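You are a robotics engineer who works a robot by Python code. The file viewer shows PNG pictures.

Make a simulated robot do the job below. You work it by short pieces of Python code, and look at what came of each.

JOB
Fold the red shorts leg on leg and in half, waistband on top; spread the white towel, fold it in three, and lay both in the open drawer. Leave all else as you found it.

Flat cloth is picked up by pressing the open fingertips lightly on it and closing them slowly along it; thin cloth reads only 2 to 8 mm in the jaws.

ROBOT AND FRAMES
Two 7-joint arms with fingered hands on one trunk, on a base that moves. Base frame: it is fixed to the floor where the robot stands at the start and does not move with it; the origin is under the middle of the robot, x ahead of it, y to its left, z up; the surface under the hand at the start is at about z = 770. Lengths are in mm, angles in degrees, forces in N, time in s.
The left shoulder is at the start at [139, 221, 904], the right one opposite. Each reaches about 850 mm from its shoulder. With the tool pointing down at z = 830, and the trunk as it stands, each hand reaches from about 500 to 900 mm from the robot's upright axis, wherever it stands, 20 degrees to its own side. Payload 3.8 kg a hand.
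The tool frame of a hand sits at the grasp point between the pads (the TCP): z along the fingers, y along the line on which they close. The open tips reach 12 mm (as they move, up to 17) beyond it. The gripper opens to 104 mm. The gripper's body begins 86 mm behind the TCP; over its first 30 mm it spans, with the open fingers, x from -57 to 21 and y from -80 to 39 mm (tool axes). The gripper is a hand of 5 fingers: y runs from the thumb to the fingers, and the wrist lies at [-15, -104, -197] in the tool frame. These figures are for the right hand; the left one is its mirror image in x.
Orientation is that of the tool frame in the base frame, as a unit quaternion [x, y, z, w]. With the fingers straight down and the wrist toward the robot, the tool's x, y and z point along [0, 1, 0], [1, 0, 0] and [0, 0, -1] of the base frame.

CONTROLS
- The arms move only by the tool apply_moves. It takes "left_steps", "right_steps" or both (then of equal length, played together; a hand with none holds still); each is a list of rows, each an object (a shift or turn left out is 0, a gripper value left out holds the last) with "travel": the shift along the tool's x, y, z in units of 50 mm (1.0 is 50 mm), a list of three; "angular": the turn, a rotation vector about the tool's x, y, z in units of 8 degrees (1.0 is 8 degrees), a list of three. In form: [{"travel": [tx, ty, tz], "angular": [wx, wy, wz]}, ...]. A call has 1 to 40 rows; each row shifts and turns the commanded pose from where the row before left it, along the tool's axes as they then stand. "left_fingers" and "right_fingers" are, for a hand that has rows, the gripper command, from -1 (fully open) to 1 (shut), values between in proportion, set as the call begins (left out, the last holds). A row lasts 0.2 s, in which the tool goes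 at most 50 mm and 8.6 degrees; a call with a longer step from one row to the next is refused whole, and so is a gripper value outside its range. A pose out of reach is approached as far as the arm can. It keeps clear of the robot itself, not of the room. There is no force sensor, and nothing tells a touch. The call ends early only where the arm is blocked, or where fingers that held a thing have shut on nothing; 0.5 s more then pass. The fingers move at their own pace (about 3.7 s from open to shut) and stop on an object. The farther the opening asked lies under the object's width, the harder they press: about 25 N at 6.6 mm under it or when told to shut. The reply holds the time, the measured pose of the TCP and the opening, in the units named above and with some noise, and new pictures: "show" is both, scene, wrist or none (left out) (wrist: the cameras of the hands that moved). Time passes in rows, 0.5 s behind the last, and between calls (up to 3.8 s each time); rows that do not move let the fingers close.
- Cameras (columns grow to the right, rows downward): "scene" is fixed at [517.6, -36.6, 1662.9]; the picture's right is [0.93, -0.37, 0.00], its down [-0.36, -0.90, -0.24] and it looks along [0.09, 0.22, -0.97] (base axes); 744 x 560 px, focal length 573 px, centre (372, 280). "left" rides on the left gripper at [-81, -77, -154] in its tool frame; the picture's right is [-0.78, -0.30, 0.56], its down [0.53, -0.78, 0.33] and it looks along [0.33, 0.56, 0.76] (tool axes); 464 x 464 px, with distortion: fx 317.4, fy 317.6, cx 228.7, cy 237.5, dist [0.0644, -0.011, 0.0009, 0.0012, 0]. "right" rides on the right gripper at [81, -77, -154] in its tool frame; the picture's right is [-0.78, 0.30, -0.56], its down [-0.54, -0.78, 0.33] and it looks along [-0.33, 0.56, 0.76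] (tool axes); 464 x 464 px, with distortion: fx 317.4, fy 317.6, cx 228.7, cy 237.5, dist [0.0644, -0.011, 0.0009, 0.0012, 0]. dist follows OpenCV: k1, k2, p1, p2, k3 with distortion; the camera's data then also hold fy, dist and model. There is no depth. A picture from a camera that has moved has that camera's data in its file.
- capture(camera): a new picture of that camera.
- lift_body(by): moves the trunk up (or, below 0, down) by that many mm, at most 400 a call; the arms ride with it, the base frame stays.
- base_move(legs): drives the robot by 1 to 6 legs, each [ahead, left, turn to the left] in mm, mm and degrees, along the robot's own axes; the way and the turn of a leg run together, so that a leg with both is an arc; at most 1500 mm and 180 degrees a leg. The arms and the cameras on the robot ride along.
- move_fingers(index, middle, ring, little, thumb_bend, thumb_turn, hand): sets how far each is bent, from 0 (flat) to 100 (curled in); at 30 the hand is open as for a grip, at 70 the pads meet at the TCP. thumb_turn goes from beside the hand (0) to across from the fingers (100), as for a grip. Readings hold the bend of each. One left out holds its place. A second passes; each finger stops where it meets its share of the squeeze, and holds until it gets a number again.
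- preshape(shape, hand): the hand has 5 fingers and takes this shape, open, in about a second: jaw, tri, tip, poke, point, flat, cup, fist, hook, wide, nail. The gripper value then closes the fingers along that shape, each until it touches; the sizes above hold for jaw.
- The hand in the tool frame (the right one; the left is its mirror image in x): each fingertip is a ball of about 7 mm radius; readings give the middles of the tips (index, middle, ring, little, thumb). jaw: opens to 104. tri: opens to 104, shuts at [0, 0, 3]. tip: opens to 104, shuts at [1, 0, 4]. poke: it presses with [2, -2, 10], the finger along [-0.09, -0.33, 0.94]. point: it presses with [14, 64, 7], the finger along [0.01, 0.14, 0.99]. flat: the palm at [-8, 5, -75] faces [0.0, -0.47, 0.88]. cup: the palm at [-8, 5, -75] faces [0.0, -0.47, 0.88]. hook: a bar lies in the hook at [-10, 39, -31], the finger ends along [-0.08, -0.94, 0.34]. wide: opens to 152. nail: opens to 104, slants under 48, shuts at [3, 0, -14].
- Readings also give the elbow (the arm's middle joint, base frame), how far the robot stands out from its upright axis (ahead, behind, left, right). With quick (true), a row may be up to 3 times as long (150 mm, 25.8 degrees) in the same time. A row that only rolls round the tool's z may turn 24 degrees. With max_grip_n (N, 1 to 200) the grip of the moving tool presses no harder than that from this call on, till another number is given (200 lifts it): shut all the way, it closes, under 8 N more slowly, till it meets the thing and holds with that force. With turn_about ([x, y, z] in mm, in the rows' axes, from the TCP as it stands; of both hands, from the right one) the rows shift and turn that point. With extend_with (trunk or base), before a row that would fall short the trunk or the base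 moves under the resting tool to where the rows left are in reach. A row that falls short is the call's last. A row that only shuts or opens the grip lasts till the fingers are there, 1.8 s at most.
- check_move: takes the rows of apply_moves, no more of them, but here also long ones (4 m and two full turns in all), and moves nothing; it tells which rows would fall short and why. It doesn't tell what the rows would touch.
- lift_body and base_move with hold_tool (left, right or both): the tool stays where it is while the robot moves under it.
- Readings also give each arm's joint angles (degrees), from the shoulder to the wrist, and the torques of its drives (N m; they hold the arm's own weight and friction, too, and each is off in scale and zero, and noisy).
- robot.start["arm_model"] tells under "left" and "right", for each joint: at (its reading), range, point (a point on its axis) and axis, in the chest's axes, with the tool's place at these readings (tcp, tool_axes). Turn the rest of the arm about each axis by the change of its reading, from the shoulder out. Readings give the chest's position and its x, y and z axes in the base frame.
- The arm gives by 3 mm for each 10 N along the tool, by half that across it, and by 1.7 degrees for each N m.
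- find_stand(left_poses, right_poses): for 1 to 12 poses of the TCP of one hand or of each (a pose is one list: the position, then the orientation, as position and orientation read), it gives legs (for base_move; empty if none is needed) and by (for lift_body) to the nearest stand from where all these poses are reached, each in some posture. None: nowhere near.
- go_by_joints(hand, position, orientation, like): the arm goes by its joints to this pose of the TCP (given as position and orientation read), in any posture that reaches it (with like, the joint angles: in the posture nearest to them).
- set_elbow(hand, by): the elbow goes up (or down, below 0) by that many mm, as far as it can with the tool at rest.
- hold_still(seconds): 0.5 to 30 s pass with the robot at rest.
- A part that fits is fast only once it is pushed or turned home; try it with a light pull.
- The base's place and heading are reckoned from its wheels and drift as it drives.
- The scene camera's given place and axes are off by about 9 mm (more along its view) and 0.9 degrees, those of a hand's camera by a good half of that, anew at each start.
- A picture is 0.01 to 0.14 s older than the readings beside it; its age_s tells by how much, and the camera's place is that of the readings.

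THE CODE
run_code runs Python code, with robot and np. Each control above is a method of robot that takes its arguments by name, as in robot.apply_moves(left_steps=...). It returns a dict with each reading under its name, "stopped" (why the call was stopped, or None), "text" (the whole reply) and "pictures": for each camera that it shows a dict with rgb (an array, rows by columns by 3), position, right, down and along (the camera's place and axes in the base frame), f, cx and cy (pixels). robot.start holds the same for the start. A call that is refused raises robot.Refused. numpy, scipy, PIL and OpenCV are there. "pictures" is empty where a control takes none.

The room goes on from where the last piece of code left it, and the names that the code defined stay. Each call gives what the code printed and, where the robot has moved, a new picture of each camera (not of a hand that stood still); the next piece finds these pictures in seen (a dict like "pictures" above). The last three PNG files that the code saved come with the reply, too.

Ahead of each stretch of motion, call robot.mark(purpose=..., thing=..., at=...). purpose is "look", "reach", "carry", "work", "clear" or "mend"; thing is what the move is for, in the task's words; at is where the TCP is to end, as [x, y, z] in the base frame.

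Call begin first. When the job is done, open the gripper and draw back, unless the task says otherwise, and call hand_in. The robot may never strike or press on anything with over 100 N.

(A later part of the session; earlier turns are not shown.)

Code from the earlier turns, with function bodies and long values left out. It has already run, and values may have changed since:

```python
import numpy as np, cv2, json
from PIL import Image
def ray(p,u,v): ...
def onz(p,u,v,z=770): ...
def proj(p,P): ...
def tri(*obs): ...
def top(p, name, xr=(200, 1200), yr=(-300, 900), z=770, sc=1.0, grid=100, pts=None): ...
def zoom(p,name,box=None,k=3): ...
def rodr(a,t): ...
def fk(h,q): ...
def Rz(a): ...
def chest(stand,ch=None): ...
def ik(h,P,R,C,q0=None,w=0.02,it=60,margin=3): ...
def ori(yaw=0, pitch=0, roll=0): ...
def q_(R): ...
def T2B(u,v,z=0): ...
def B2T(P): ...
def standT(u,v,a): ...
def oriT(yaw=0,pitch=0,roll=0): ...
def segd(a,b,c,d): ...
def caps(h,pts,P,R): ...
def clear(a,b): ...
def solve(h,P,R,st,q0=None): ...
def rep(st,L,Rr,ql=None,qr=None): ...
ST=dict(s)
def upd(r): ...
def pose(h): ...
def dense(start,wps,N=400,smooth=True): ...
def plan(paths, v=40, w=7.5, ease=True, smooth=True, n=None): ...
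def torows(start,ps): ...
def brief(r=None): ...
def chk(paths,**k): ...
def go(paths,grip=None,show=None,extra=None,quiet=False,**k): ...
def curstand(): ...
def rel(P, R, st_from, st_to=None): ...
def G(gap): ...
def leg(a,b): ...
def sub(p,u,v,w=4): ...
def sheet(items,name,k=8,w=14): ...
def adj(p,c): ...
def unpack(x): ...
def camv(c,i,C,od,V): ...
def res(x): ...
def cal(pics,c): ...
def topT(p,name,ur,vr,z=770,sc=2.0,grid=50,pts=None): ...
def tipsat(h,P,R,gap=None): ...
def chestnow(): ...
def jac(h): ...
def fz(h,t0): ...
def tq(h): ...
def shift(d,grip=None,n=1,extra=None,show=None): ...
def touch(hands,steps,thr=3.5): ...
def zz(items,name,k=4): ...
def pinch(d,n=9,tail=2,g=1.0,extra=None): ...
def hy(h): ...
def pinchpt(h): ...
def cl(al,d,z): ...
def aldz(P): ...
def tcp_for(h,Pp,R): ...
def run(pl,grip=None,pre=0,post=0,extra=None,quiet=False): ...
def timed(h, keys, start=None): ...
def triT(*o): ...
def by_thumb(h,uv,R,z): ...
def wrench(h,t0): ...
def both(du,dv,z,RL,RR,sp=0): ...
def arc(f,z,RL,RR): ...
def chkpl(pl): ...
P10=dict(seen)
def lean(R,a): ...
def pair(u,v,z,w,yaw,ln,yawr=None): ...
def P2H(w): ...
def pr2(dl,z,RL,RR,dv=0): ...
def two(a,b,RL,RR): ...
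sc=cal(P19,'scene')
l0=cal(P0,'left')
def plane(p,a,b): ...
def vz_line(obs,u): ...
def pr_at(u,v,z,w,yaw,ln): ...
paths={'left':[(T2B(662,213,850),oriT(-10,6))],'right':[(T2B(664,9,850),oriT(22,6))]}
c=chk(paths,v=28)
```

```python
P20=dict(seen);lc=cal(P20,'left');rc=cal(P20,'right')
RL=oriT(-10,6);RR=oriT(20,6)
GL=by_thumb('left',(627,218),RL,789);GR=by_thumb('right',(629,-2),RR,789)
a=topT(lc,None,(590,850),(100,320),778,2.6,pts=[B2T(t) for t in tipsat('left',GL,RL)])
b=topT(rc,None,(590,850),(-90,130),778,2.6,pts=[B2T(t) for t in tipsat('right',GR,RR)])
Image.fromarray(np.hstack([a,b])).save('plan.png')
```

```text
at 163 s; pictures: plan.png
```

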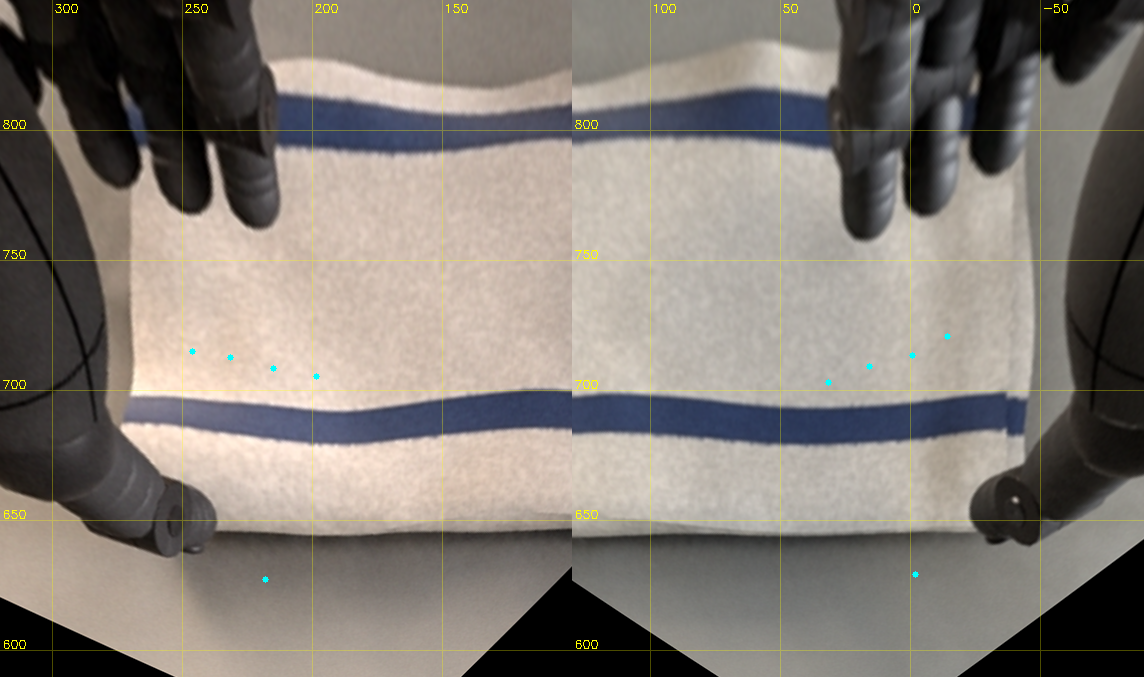

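```python
GL=by_thumb('left',(628,219),RL,789);GR=by_thumb('right',(630,-5),RR,789)
paths={'left':[(GL+[0,0,30],RL),(GL,RL)],'right':[(GR+[0,0,30],RR),(GR,RR)]}
robot.mark(purpose='reach',thing='white towel: near fold',at=GR.round().tolist())
r=go(paths,v=18,quiet=True)
T0=touch(['left','right'],[4.5,2.5,2,2,2],thr=3)
r=pinch({'left':27*hy('left')+[0,0,-0.5],'right':27*hy('right')+[0,0,-0.5]},n=11,tail=3)
print(ST['left_fingertips'],ST['right_fingertips'])
for h in T0:print(h,fz(h,T0[h]),B2T(pinchpt(h)).round())
```

```text
left z 784.7 F 0.8 [45.0, 45.0, 45.0, 44.0, 45.0, 99.0] | right z 785.8 F 2.3 [44.0, 44.0, 45.0, 44.0, 45.0, 99.0] | 
left z 783.6 F 2.1 [45.0, 45.0, 45.0, 44.0, 45.0, 99.0] | right z 784.6 F 3.7 [44.0, 44.0, 45.0, 44.0, 45.0, 99.0] | 
left z 782.5 F 3.8 [44.0, 45.0, 45.0, 44.0, 45.0, 99.0] | 
left T [694.2 206.6 783.8] gap 6.4 elb [359. 489. 914.] q [118.  39. -81.  93.  60. -68.  47.] tq [9.25, -0.98, 4.52, 0.39, 0.49, -0.46, -0.03]
right T [693.1  18.2 787.1] gap 9.6 elb [ 362. -274.  900.] q [114.  39. -76.  92.  64. -66.  35.] tq [8.2, 0.8, 6.29, 0.51, 0.32, -0.58, -0.06]
t 169.3 stand T [-24. 107.] 0.2 chest [91.9, 94.6, 923.5]
[[-7.5, 10.4, 4.4], [11.5, 12.6, 3.5], [27.8, 7.4, 2.3], [41.6, 7.0, -11.6], [-1.6, -9.0, 1.5]] [[6.1, 13.2, 3.8], [-10.4, 11.4, 4.2], [-26.6, 7.2, 0.2], [-42.5, 8.3, -12.0], [2.5, -9.0, 1.7]]
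left 4.3216477664086765 [696. 207. 781.]
right 9.367108954455952 [695.  19. 784.]
at 169 s; pictures: scene, right, left
```

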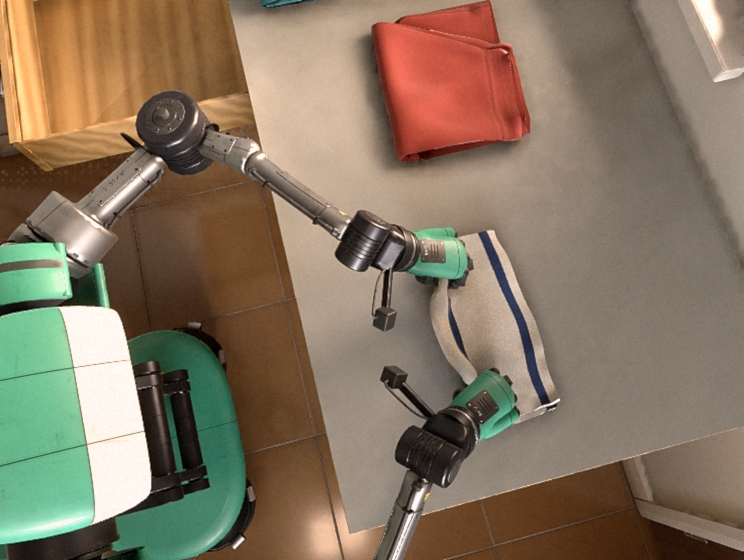

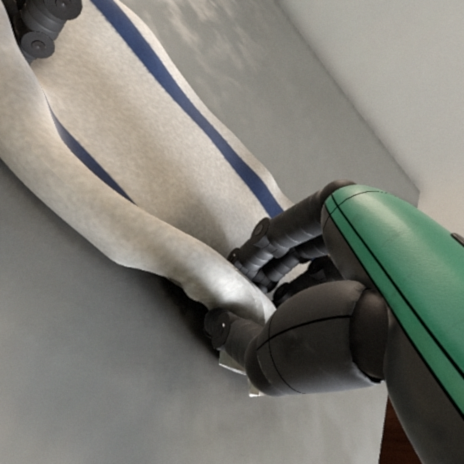

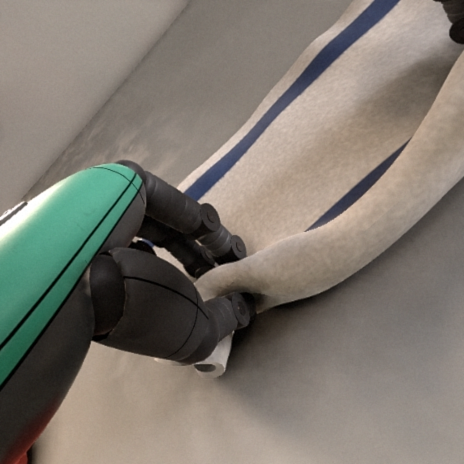

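```python
w=[two((700,210,830),(700,15,832),oriT(-9,4),oriT(18,4)),two((705,214,930),(705,11,930),oriT(-8,2),oriT(16,2)),two((670,216,1020),(670,12,1020),oriT(-8,2),oriT(16,2))]
paths=P2H(w);c=chk(paths,v=30)
if 'every row' in c['text']:
    robot.mark(purpose='carry',thing='white towel',at=w[-1][1][0].round().tolist())
    r=go(paths,v=30)
```

```text
10 rows: every row is in reach
left fingertips at the last pose, as now bent (base frame): [[699.0, 112.0, 1014.0], [708.0, 133.0, 1014.0], [707.0, 150.0, 1017.0], [711.0, 164.0, 1030.0], [684.0, 125.0, 1016.0]]
right fingertips at the last pose, as now bent (base frame): [[678.0, -70.0, 1014.0], [680.0, -87.0, 1014.0], [677.0, -104.0, 1016.0], [680.0, -118.0, 1029.0], [657.0, -76.0, 1015.0]]
left T [ 671.4  214.  1019.1] gap 4.5 elb [ 363.  426. 1026.] q [142.  25. -72.  66.  78. -92.  33.] tq [12.12, 1.66, 4.9, -0.57, -0.88, 0.12, -0.07]
right T [ 671.    12.  1017.2] gap 0.0 elb [ 370. -208. 1017.] q [139.  24. -68.  65.  78. -92.  25.] tq [13.76, 1.56, 9.22, -0.44, -0.53, 0.1, -0.04]
t 172.0 stand T [-24. 107.] 0.2 chest [93.7, 94.2, 922.5]
at 172 s; pictures: scene, right, left
```

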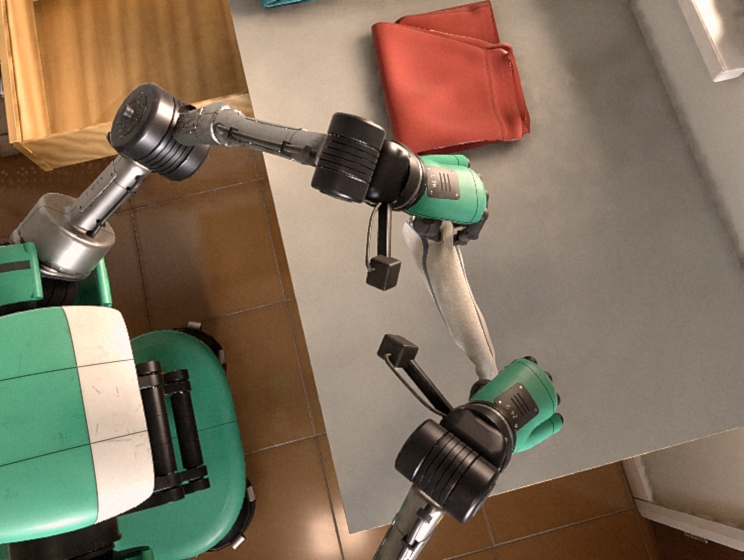

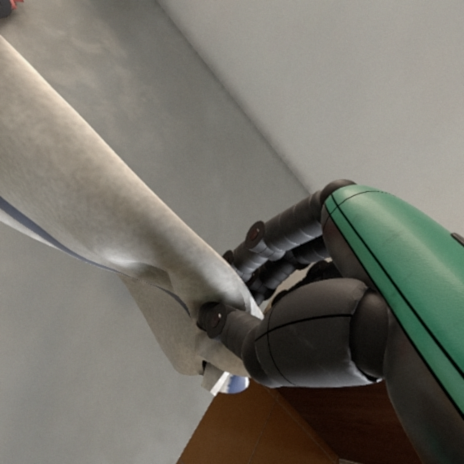

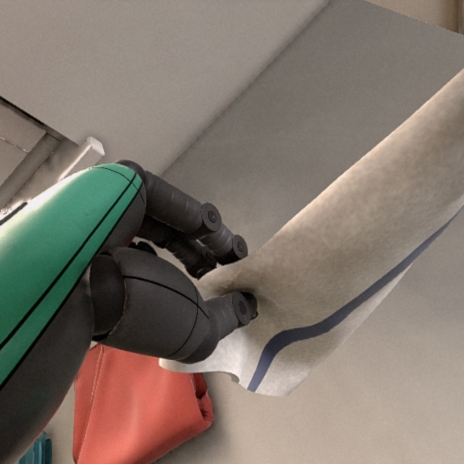

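```python
SD=standT(-110,345,40)
robot.mark(purpose='carry',thing='white towel',at=rel(*pose('right'),curstand(),SD)[0].round().tolist())
r=upd(robot.base_move(legs=[leg(curstand(),SD)]));brief(r)
def pair2(u,v,z,w,yl,yr,ln):
    RL=lean(oriT(yl),ln);RR=lean(oriT(yr),ln)
    return (tcp_for('left',T2B(u,v+w/2,z),RL),RL),(tcp_for('right',T2B(u,v-w/2,z),RR),RR)
w=[pair2(225,848,880,204,-8,20,0)]
paths=P2H(w);c=chk(paths,v=30,w=6)
```

```text
left T [ 364.8  860.1 1017.8] gap 4.2 elb [  -8.  828. 1026.] q [142.  25. -72.  66.  78. -92.  33.] tq [12.19, 1.01, 4.86, -0.83, -0.84, 0.2, -0.04]
right T [ 492.4  702.2 1017.2] gap 0.0 elb [ 398.  342. 1017.] q [139.  24. -68.  65.  78. -92.  25.] tq [13.34, 0.38, 8.65, -0.63, -0.52, 0.29, -0.02]
t 175.5 stand T [-106.  336.] 39.4 chest [28.9, 401.2, 922.6]
12 rows: every row is in reach
left fingertips at the last pose, as now bent (base frame): [[353.0, 899.0, 880.0], [363.0, 918.0, 879.0], [362.0, 936.0, 882.0], [366.0, 951.0, 895.0], [340.0, 913.0, 881.0]]
right fingertips at the last pose, as now bent (base frame): [[331.0, 717.0, 878.0], [328.0, 694.0, 880.0], [328.0, 677.0, 883.0], [333.0, 662.0, 895.0], [313.0, 713.0, 880.0]]
at 176 s; pictures: scene, right, left
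```

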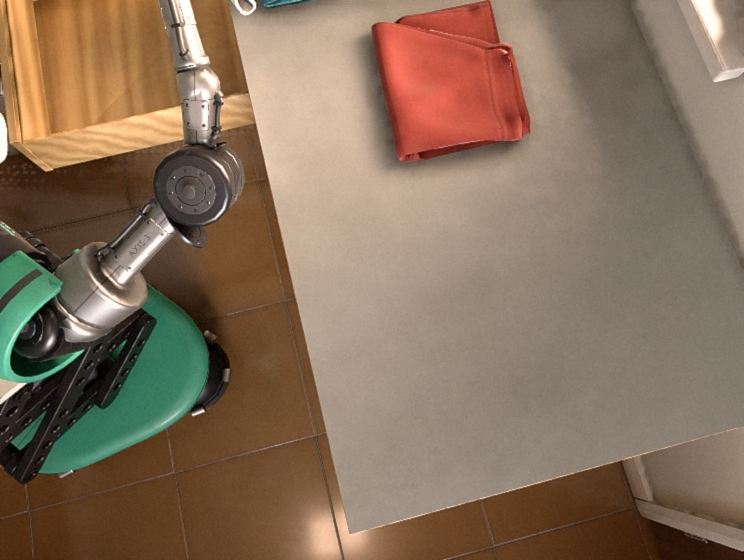

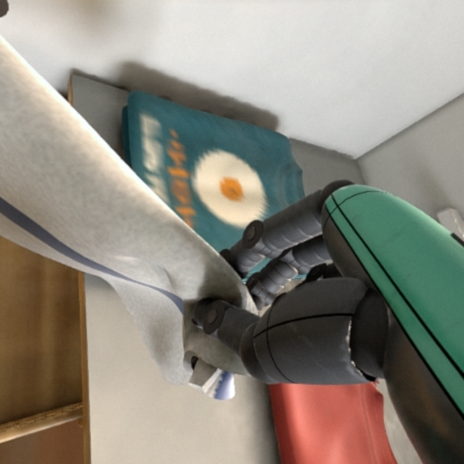

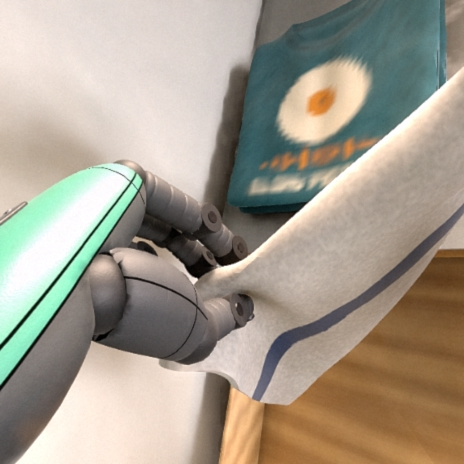

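```python
P21=dict(seen);lc=cal(P21,'left');rc=cal(P21,'right')
print('right wall top',[B2T(onz(rc,*p,732)).round() for p in((2,426),(81,404))])
print('table edge',[B2T(onz(rc,*p,769)).round() for p in((84,275),(89,460),(72,73))],'left end',[B2T(onz(rc,*p,769)).round() for p in((120,87),(356,158))])
print('left wall top',[B2T(onz(lc,*p,732)).round() for p in((231,392),(222,462))],'bottom',[B2T(onz(lc,*p,632)).round() for p in((265,407),(259,462))])
print('table edge l',B2T(onz(lc,450,250,769)).round())
zz([(P21['left'],(190,330,464,464)),(P21['right'],(0,330,150,464))],'z.png',k=3.6)
```

```text
right wall top [array([403., 653., 732.]), array([473., 650., 732.])]
table edge [array([477., 788., 769.]), array([470., 602., 769.]), array([ 488., 1089.,  769.])] left end [array([ 556., 1090.,  769.]), array([1217., 1074.,  769.])]
left wall top [array([ 276., 1039.,  732.]), array([ 190., 1039.,  732.])] bottom [array([ 254., 1034.,  632.]), array([ 177., 1035.,  632.])]
table edge l [473. 763. 769.]
at 176 s; pictures: z.png
```

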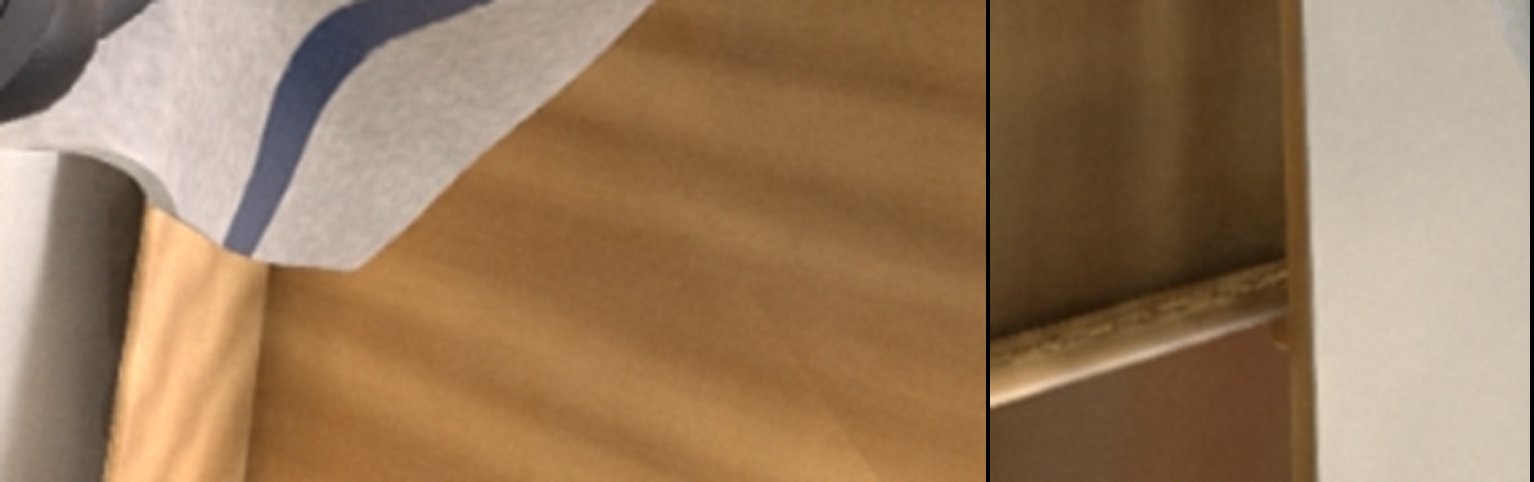

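```python
def pair3(u,v,z,w,a,yl,yr,ln):
    n=np.array([-np.sin(np.radians(a)),np.cos(np.radians(a))])
    RL=Rz(a)@lean(oriT(yl),ln);RR=Rz(a)@lean(oriT(yr),ln)
    return (tcp_for('left',T2B(u+n[0]*w/2,v+n[1]*w/2,z),RL),RL),(tcp_for('right',T2B(u-n[0]*w/2,v-n[1]*w/2,z),RR),RR)
w=[pair3(330,822,970,203,18,-8,18,2),pair3(262,846,840,203,-2,-8,20,4)]
paths=P2H(w);c=chk(paths,v=28,w=6)
if 'every row' in c['text']:
    robot.mark(purpose='carry',thing='white towel',at=w[-1][1][0].round().tolist())
    r=go(paths,v=28,w=6)
```

```text
13 rows: every row is in reach
left fingertips at the last pose, as now bent (base frame): [[393.0, 891.0, 840.0], [403.0, 910.0, 840.0], [402.0, 928.0, 843.0], [406.0, 943.0, 856.0], [380.0, 906.0, 840.0]]
right fingertips at the last pose, as now bent (base frame): [[364.0, 711.0, 839.0], [360.0, 688.0, 841.0], [360.0, 670.0, 844.0], [364.0, 656.0, 856.0], [346.0, 707.0, 840.0]]
left T [266.2 944.6 843.4] gap 4.2 elb [-138.  887.  905.] q [113.  56. -63.  85. 100. -75. -21.] tq [10.8, 4.33, 7.13, -1.21, -1.68, 1.09, -0.44]
right T [260.1 740.6 844. ] gap 0.0 elb [ 343.  426. 1031.] q [ 143.    4.  -91.   96.   77. -104.  108.] tq [10.25, 3.29, 8.89, -1.79, 0.47, -1.88, -0.27]
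t 180.0 stand T [-106.  336.] 39.4 chest [28.9, 400.8, 922.7]
at 180 s; pictures: scene, right, left
```

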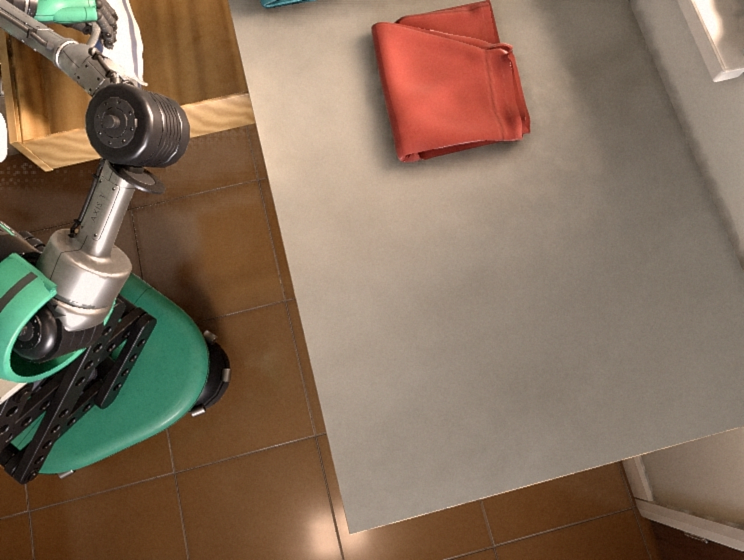

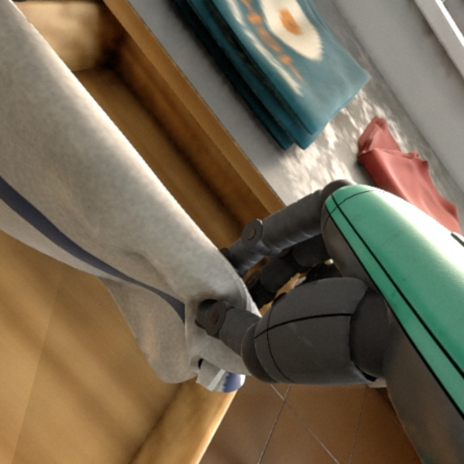

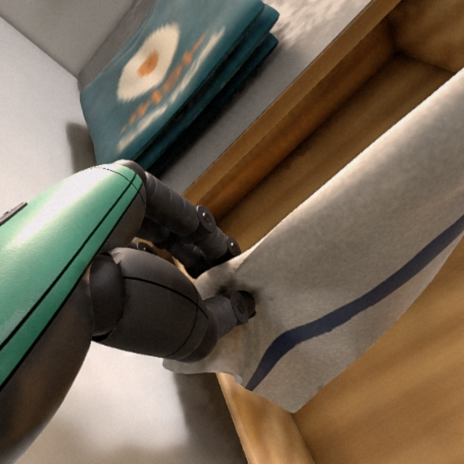

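```python
P22=dict(seen);lc=cal(P22,'left');rc=cal(P22,'right')
for z in(625,635):
    print(z,'R cam: back-left corner',B2T(onz(rc,110,68,z)).round(),'right wall floor',[B2T(onz(rc,*p,z)).round() for p in((178,398),(133,460))])
    print(z,'L cam: back-right corner',B2T(onz(lc,398,55,z)).round(),'left wall floor',[B2T(onz(lc,*p,z)).round() for p in((292,415),(314,462))])
print('table edge',[B2T(onz(rc,*p,769)).round() for p in((130,2),(280,198))],[B2T(onz(lc,*p,769)).round() for p in((375,2),(183,190))])
a=topT(lc,None,(150,620),(600,1100),632,1.5);b=topT(rc,None,(150,620),(600,1100),632,1.5)
Image.fromarray(np.hstack([a,b])).save('plan.png')
topT(cal(P22,'scene'),'a.png',(-20,480),(600,1100),720,1.6)
```

```text
625 R cam: back-left corner [ 551. 1031.  625.] right wall floor [array([281., 643., 625.]), array([213., 647., 625.])]
625 L cam: back-right corner [532. 650. 625.] left wall floor [array([ 247., 1040.,  625.]), array([ 204., 1042.,  625.])]
635 R cam: back-left corner [ 540. 1024.  635.] right wall floor [array([278., 647., 635.]), array([212., 652., 635.])]
635 L cam: back-right corner [522. 657. 635.] left wall floor [array([ 245., 1036.,  635.]), array([ 203., 1038.,  635.])]
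table edge [array([485., 999., 769.]), array([475., 734., 769.])] [array([460., 705., 769.]), array([475., 968., 769.])]
at 180 s; pictures: plan.png, a.png
```

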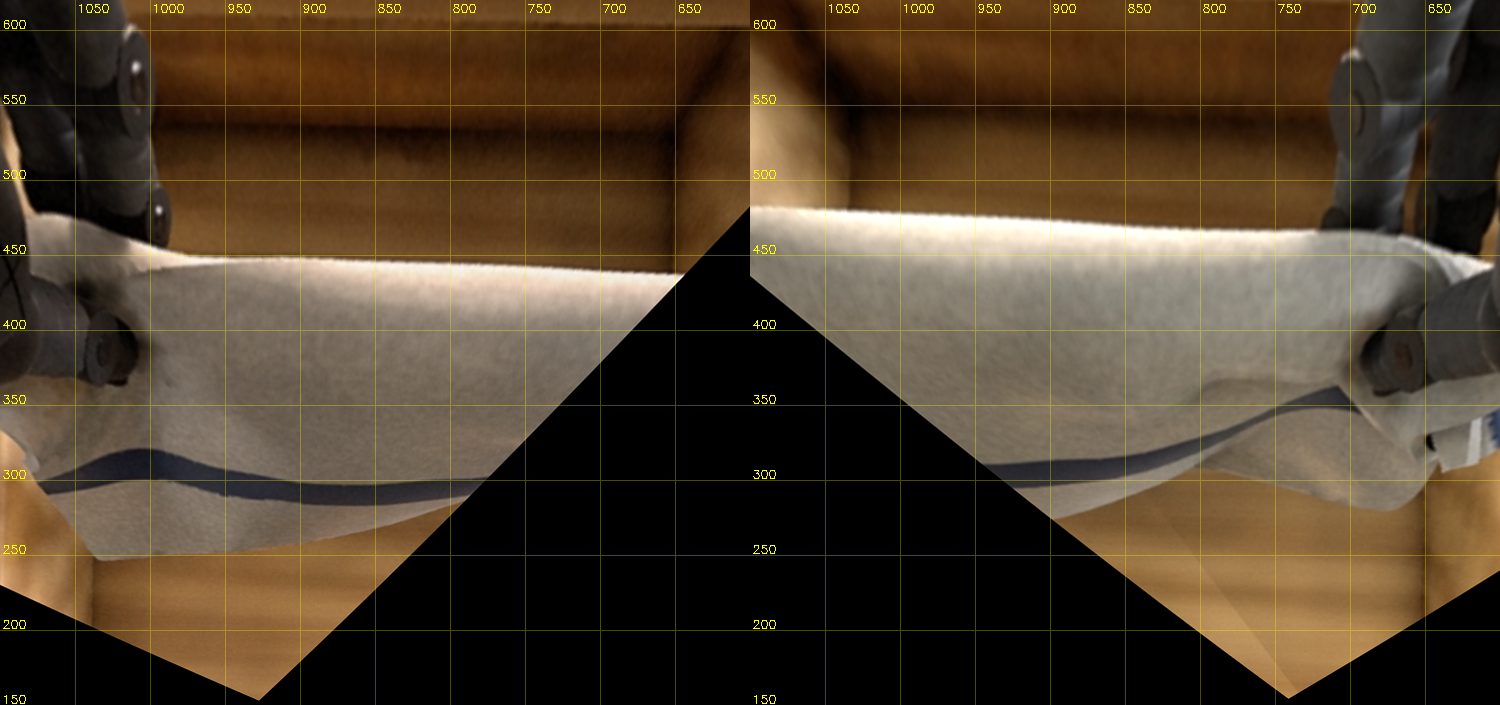

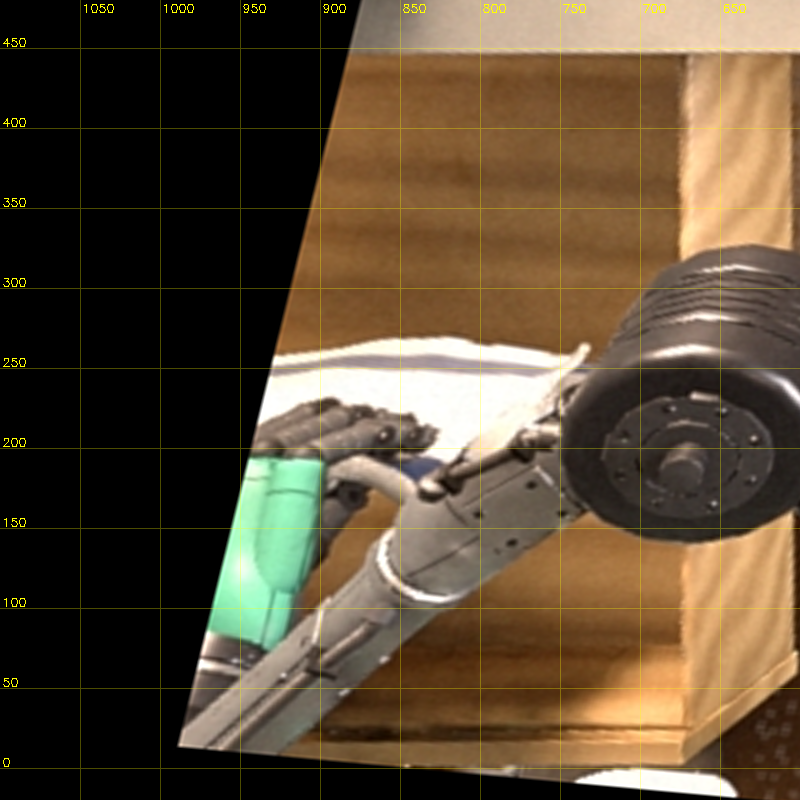

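```python
w=[pair3(264,845,790,196,-2,-8,20,4),pair3(250,846,762,196,-2,-8,20,3),pair3(190,848,703,196,-2,-8,20,-2),pair3(142,850,670,196,-2,-8,20,-8),pair3(124,850,658,196,-2,-8,20,-11)]
paths=P2H(w);c=chk(paths,v=20,w=6)
if 'every row' in c['text']:
    robot.mark(purpose='carry',thing='white towel',at=w[-1][1][0].round().tolist())
    r=go(paths,v=20,w=6)
```

```text
14 rows: every row is in reach
left fingertips at the last pose, as now bent (base frame): [[258.0, 917.0, 656.0], [264.0, 935.0, 655.0], [264.0, 952.0, 659.0], [271.0, 965.0, 671.0], [242.0, 927.0, 661.0]]
right fingertips at the last pose, as now bent (base frame): [[226.0, 736.0, 654.0], [223.0, 712.0, 656.0], [223.0, 694.0, 659.0], [230.0, 679.0, 669.0], [209.0, 729.0, 659.0]]
left T [127.4 949.4 661. ] gap 3.2 elb [-242.  868.  879.] q [ 95.  77. -70. 102.  98. -67. -28.] tq [9.01, 5.47, 7.58, -1.57, -1.19, 0.66, -0.35]
right T [122.2 746.  661.5] gap 0.0 elb [317. 487. 903.] q [118.  -8. -95.  98.  66. -98. 128.] tq [8.18, -1.16, 9.0, 3.08, 0.88, -1.06, -0.26]
t 184.4 stand T [-106.  336.] 39.4 chest [28.8, 400.7, 923.3]
at 184 s; pictures: scene, right, left
```

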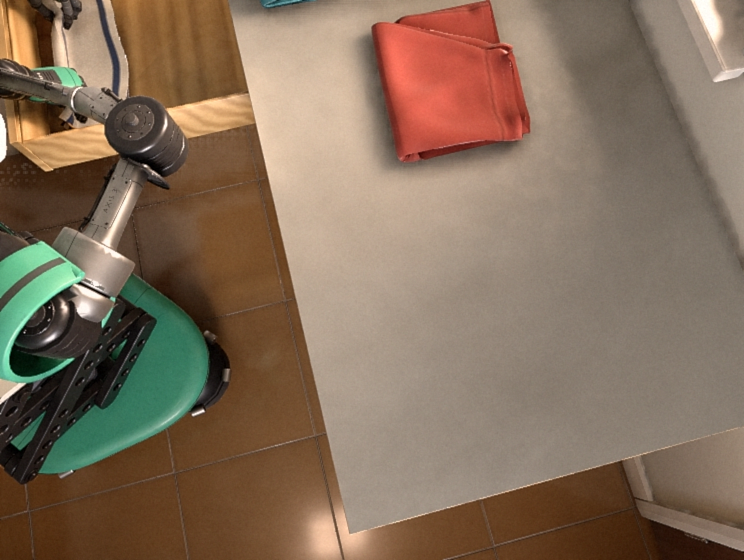

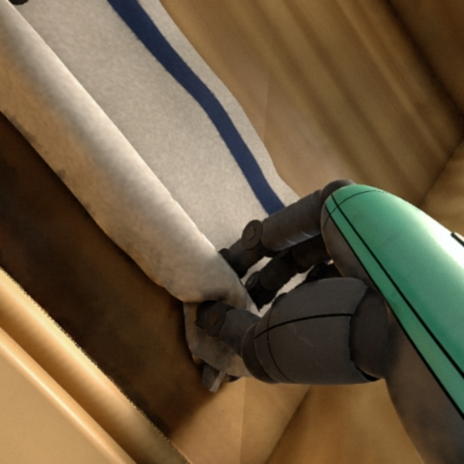

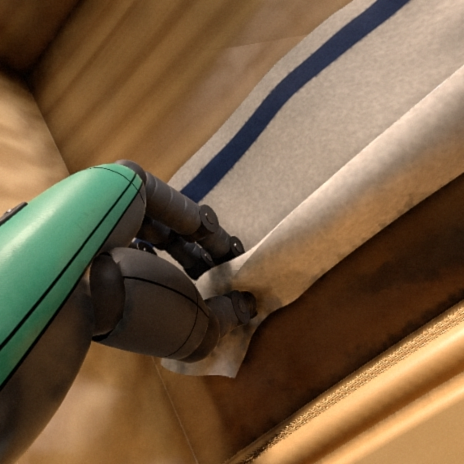

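```python
P23=dict(seen);lc=cal(P23,'left');rc=cal(P23,'right')
print('front wall top inner',[B2T(onz(lc,*p,732)).round() for p in((226,462),(462,287))],[B2T(onz(rc,*p,732)).round() for p in((2,270),(188,461))])
print(B2T(pinchpt('left')).round(),B2T(pinchpt('right')).round())
a=topT(lc,None,(20,330),(640,1060),640,1.8);b=topT(rc,None,(20,330),(640,1060),640,1.8)
Image.fromarray(np.hstack([a,b])).save('plan.png')
```

```text
front wall top inner [array([ 66., 953., 732.]), array([ 66., 872., 732.])] [array([ 60., 818., 732.]), array([ 58., 750., 732.])]
[127. 948. 658.] [120. 750. 658.]
at 184 s; pictures: plan.png
```

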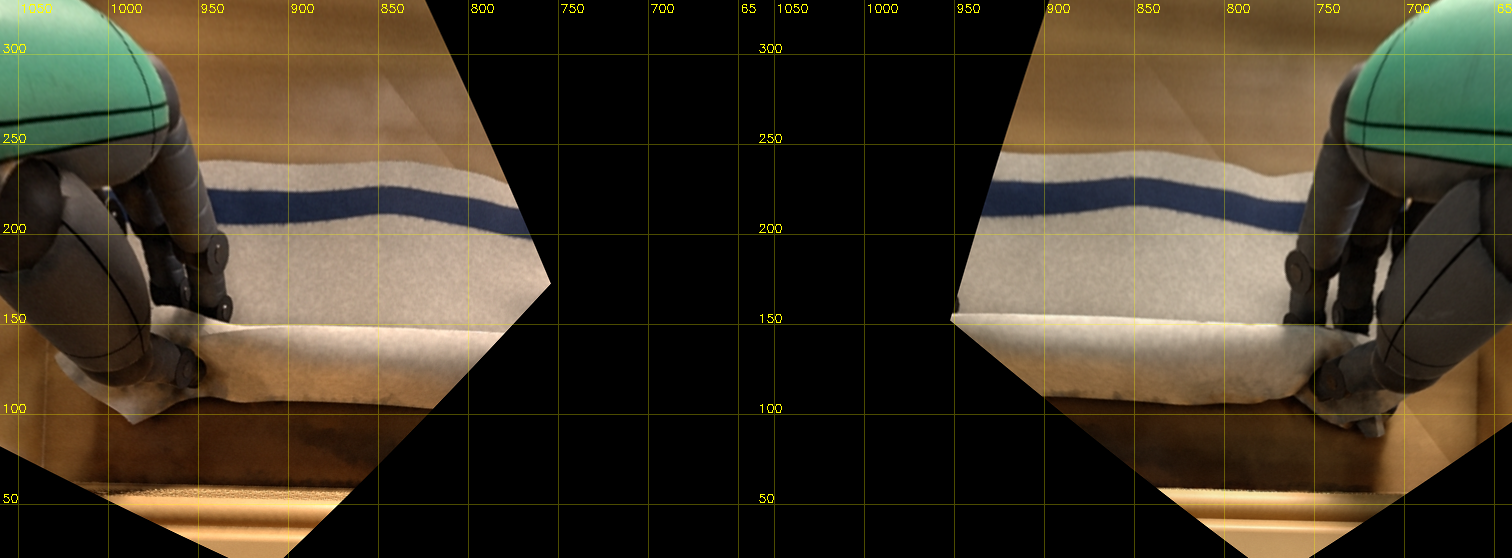

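```python
pl_,RL=pose('left');pr_,RR=pose('right')
L=[(pl_+T2B(0,0,4),RL),(pl_+T2B(-4,0,40),lean(RL,-4)),(pl_+T2B(2,-2,100),lean(RL,-2)),(pl_+T2B(70,-20,210),lean(RL,8))]
Rr=[(pr_+T2B(0,0,4),RR),(pr_+T2B(-2,0,40),lean(RR,-4)),(pr_+T2B(4,0,100),lean(RR,-2)),(pr_+T2B(110,-15,210),Rz(10)@lean(RR,8))]
ks=[3,7,10,15]
pl={'left':timed('left',[(k,*w) for k,w in zip(ks,L)]),'right':timed('right',[(k,*w) for k,w in zip(ks,Rr)])}
if chkpl(pl):
    robot.mark(purpose='clear',thing='white towel',at=Rr[-1][0].round().tolist())
    r=run(pl,grip={'left':G(42),'right':G(42)},pre=5)
```

```text
['every row is in reach']
left T [197.4 931.7 871.8] gap 41.6 elb [-170.  886.  915.] q [116.  62. -60.  92. 101. -87. -16.] tq [9.38, 0.4, 6.55, 0.58, 0.48, 0.52, 0.0]
right T [231.6 730.6 870.4] gap 43.8 elb [ 351.  404. 1045.] q [146.   8. -87.  98.  85. -98.  99.] tq [10.55, 2.0, 9.52, -3.63, -0.53, -0.29, 0.11]
t 189.6 stand T [-106.  336.] 39.4 chest [28.9, 401.2, 922.1]
at 190 s; pictures: scene, right, left
```

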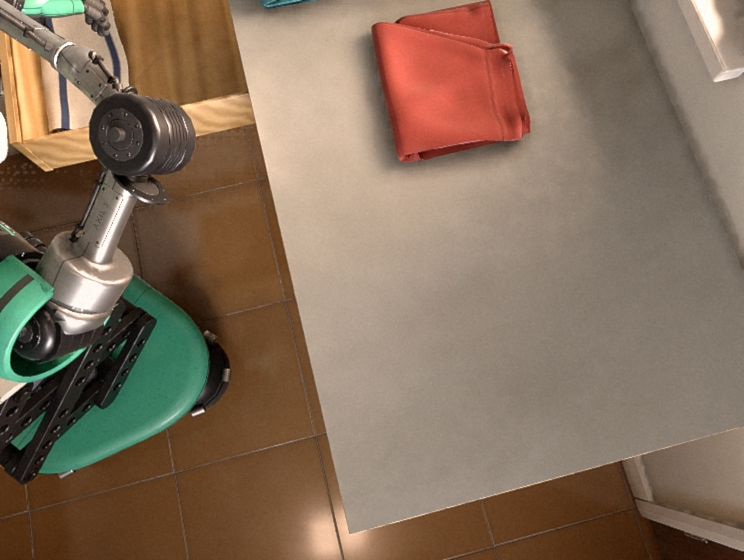

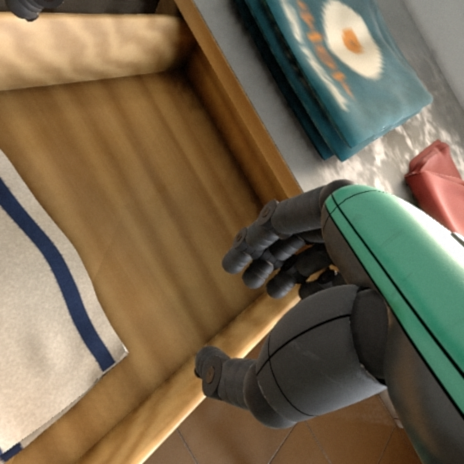

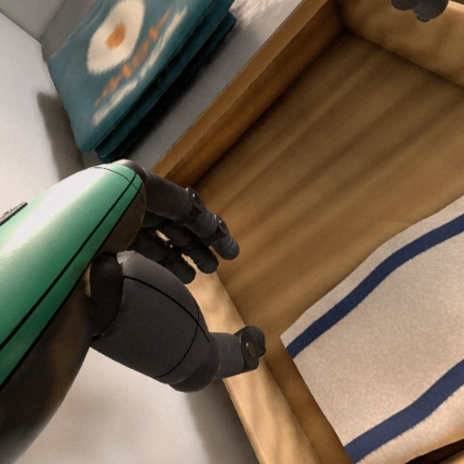

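```python
P24=dict(seen)
SS=standT(105,385,10)
Lp=rel(T2B(712,648,890),oriT(-16,12),SS);Rp=rel(T2B(700,462,890),oriT(16,12),SS)
paths={'left':[Lp],'right':[Rp]};c=chk(paths,v=35)
if 'every row' in c['text']:
    robot.mark(purpose='reach',thing='red shorts: fold',at=T2B(700,462,890).round().tolist())
    r=go(paths,v=35,grip={'left':G(80),'right':G(80)},quiet=True)
    r=upd(robot.base_move(legs=[leg(curstand(),SS)]));brief(r)
```

```text
6 rows: every row is in reach
left fingertips at the last pose, as now bent (base frame): [[434.0, 813.0, 892.0], [432.0, 830.0, 891.0], [431.0, 846.0, 896.0], [429.0, 861.0, 908.0], [377.0, 813.0, 881.0]]
right fingertips at the last pose, as now bent (base frame): [[482.0, 660.0, 892.0], [492.0, 646.0, 891.0], [503.0, 633.0, 895.0], [510.0, 621.0, 907.0], [441.0, 621.0, 880.0]]
left T [708.2 646.  889.5] gap 79.0 elb [341. 883. 918.] q [117.  57. -63. 108.  78. -71.  26.] tq [10.03, -0.5, 6.84, -0.28, -0.3, 0.56, 0.03]
right T [696.4 459.2 888.9] gap 77.8 elb [ 522.   81. 1022.] q [145.  36. -92. 113.  70. -80.  75.] tq [10.58, -1.24, 11.03, -3.45, -0.65, 0.19, 0.07]
t 194.3 stand T [102. 384.] 10.0 chest [255.4, 370.8, 923.1]
at 194 s; pictures: scene, right, left
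```

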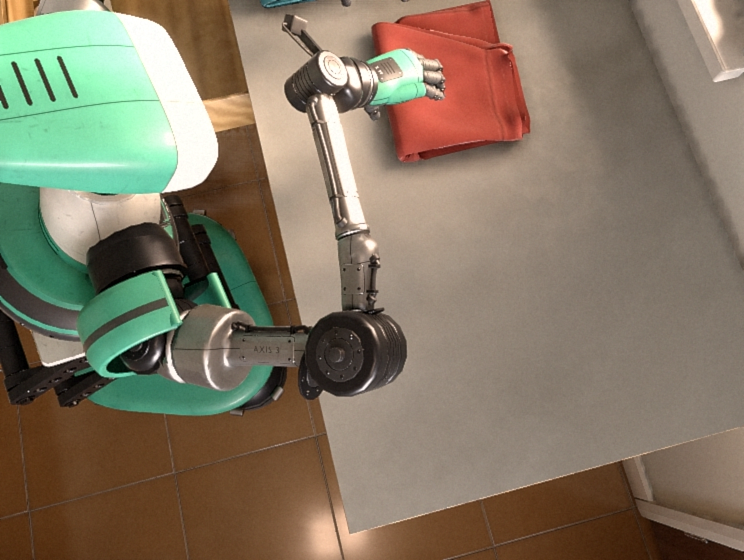

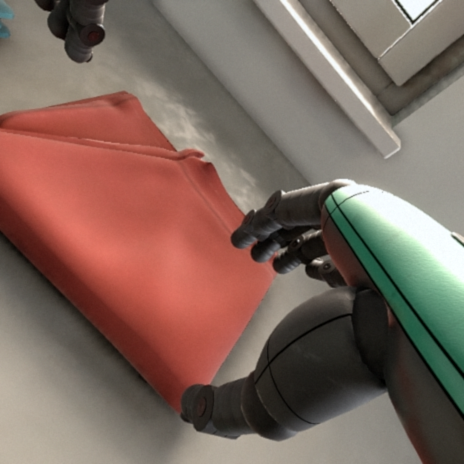

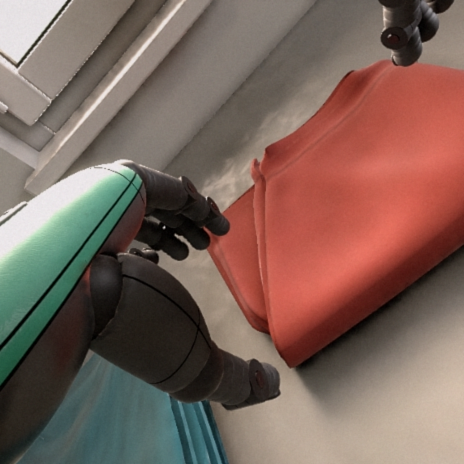

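```python
P25=dict(seen);lc=cal(P25,'left');rc=cal(P25,'right');sc=cal(P25,'scene')
print('waist corner',triT((lc,255,160),(rc,205,155)))
a=topT(lc,None,(620,960),(380,740),782,2);b=topT(rc,None,(620,960),(380,740),782,2)
Image.fromarray(np.hstack([a,b])).save('plan.png')
zz([(P10['right'],(0,200,230,420)),(P21['left'],(0,0,1,1)),(P20['left'],(40,330,140,464)),(P22['right'],(330,100,464,250))],'z.png',k=4)
```

```text
waist corner (array([959. , 552.5, 779.5]), array([2.5, 2.5]))
at 194 s; pictures: plan.png, z.png
```

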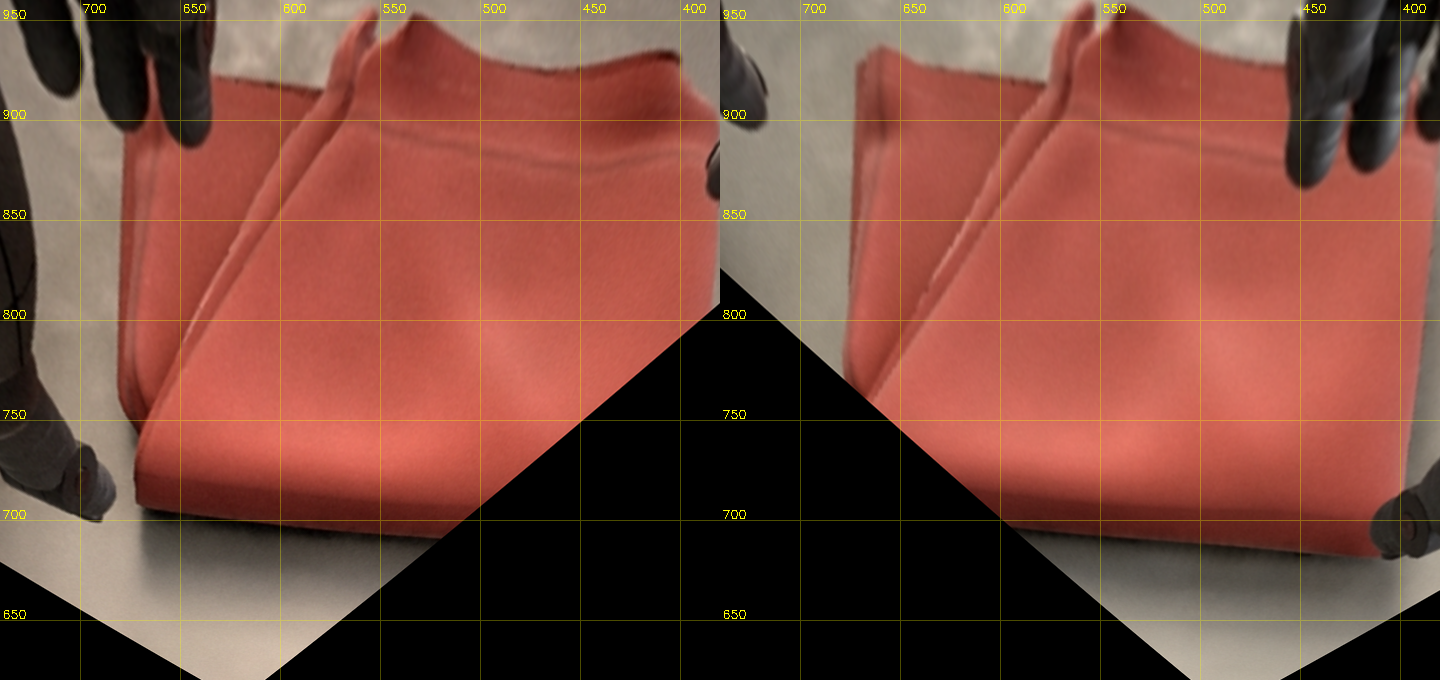

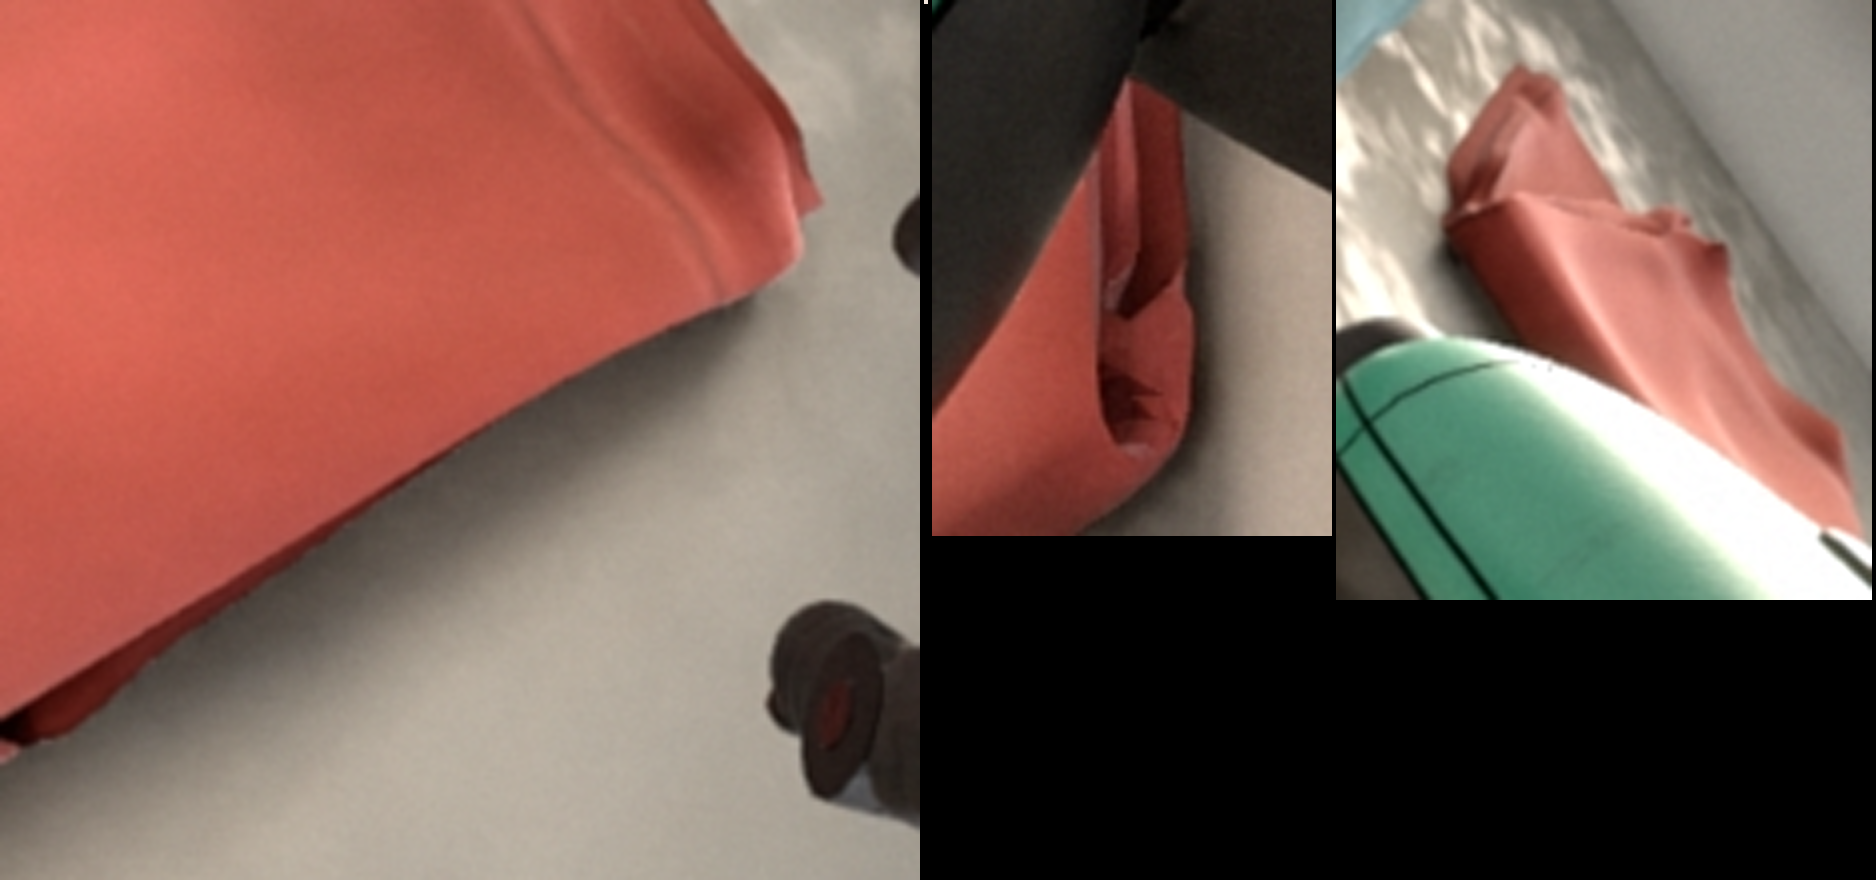

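```python
RL=oriT(-16,11);RR=oriT(14,11)
ST_g={h:ST[h+'_finger_gap'] for h in('left','right')}
def by_thumb_g(h,uv,R,z,gap):
    t=np.array(ST[h+'_fingertips'],float)[4];t[1]-=(gap-ST[h+'_finger_gap'])/2;P=T2B(uv[0],uv[1],0)-R@t;P[2]=z;return P
GL=by_thumb_g('left',(686,650),RL,795,70);GR=by_thumb_g('right',(667,424),RR,795,70)
paths={'left':[(GL+[0,0,45],RL),(GL,RL)],'right':[(GR+[0,0,45],RR),(GR,RR)]}
c=chk(paths,v=18)
if 'every row' in c['text']:
    robot.mark(purpose='reach',thing='red shorts: fold',at=GR.round().tolist())
    r=go(paths,v=18,grip={'left':G(70),'right':G(70)},quiet=True)
    T0=touch(['left','right'],[5,3,2.5,2,2],thr=4)
    brief()
```

```text
8 rows: every row is in reach
left fingertips at the last pose, as now bent (base frame): [[843.0, 513.0, 800.0], [850.0, 528.0, 800.0], [856.0, 543.0, 803.0], [858.0, 559.0, 816.0], [760.0, 555.0, 783.0]]
right fingertips at the last pose, as now bent (base frame): [[805.0, 347.0, 800.0], [807.0, 330.0, 800.0], [809.0, 313.0, 803.0], [807.0, 299.0, 818.0], [713.0, 331.0, 783.0]]
left z 790.3 F 0.7 [43.0, 43.0, 42.0, 45.0, 43.0, 99.0] | right z 790.5 F 1.2 [43.0, 43.0, 43.0, 44.0, 43.0, 99.0] | 
left z 787.8 F 1.0 [43.0, 43.0, 42.0, 45.0, 43.0, 99.0] | right z 788.9 F 3.2 [43.0, 43.0, 43.0, 44.0, 43.0, 99.0] | 
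left z 786.4 F 1.8 [43.0, 43.0, 42.0, 45.0, 43.0, 99.0] | right z 788.6 F 8.9 [43.0, 43.0, 43.0, 44.0, 44.0, 99.0] | 
left z 786.2 F 4.9 [43.0, 43.0, 42.0, 45.0, 43.0, 99.0] | 
left T [724.1 638.5 786.2] gap 70.4 elb [338. 883. 884.] q [107.  58. -69. 111.  67. -61.  30.] tq [7.64, 0.35, 4.57, -0.04, -0.07, -0.11, -0.17]
right T [708.1 433.9 788.3] gap 69.4 elb [529.  60. 978.] q [136.  41. -99. 120.  57. -74.  81.] tq [7.59, -2.15, 8.19, -1.25, -0.05, 0.12, 0.03]
t 198.5 stand T [102. 384.] 10.0 chest [254.0, 370.7, 923.5]
at 198 s; pictures: scene, right, left
```

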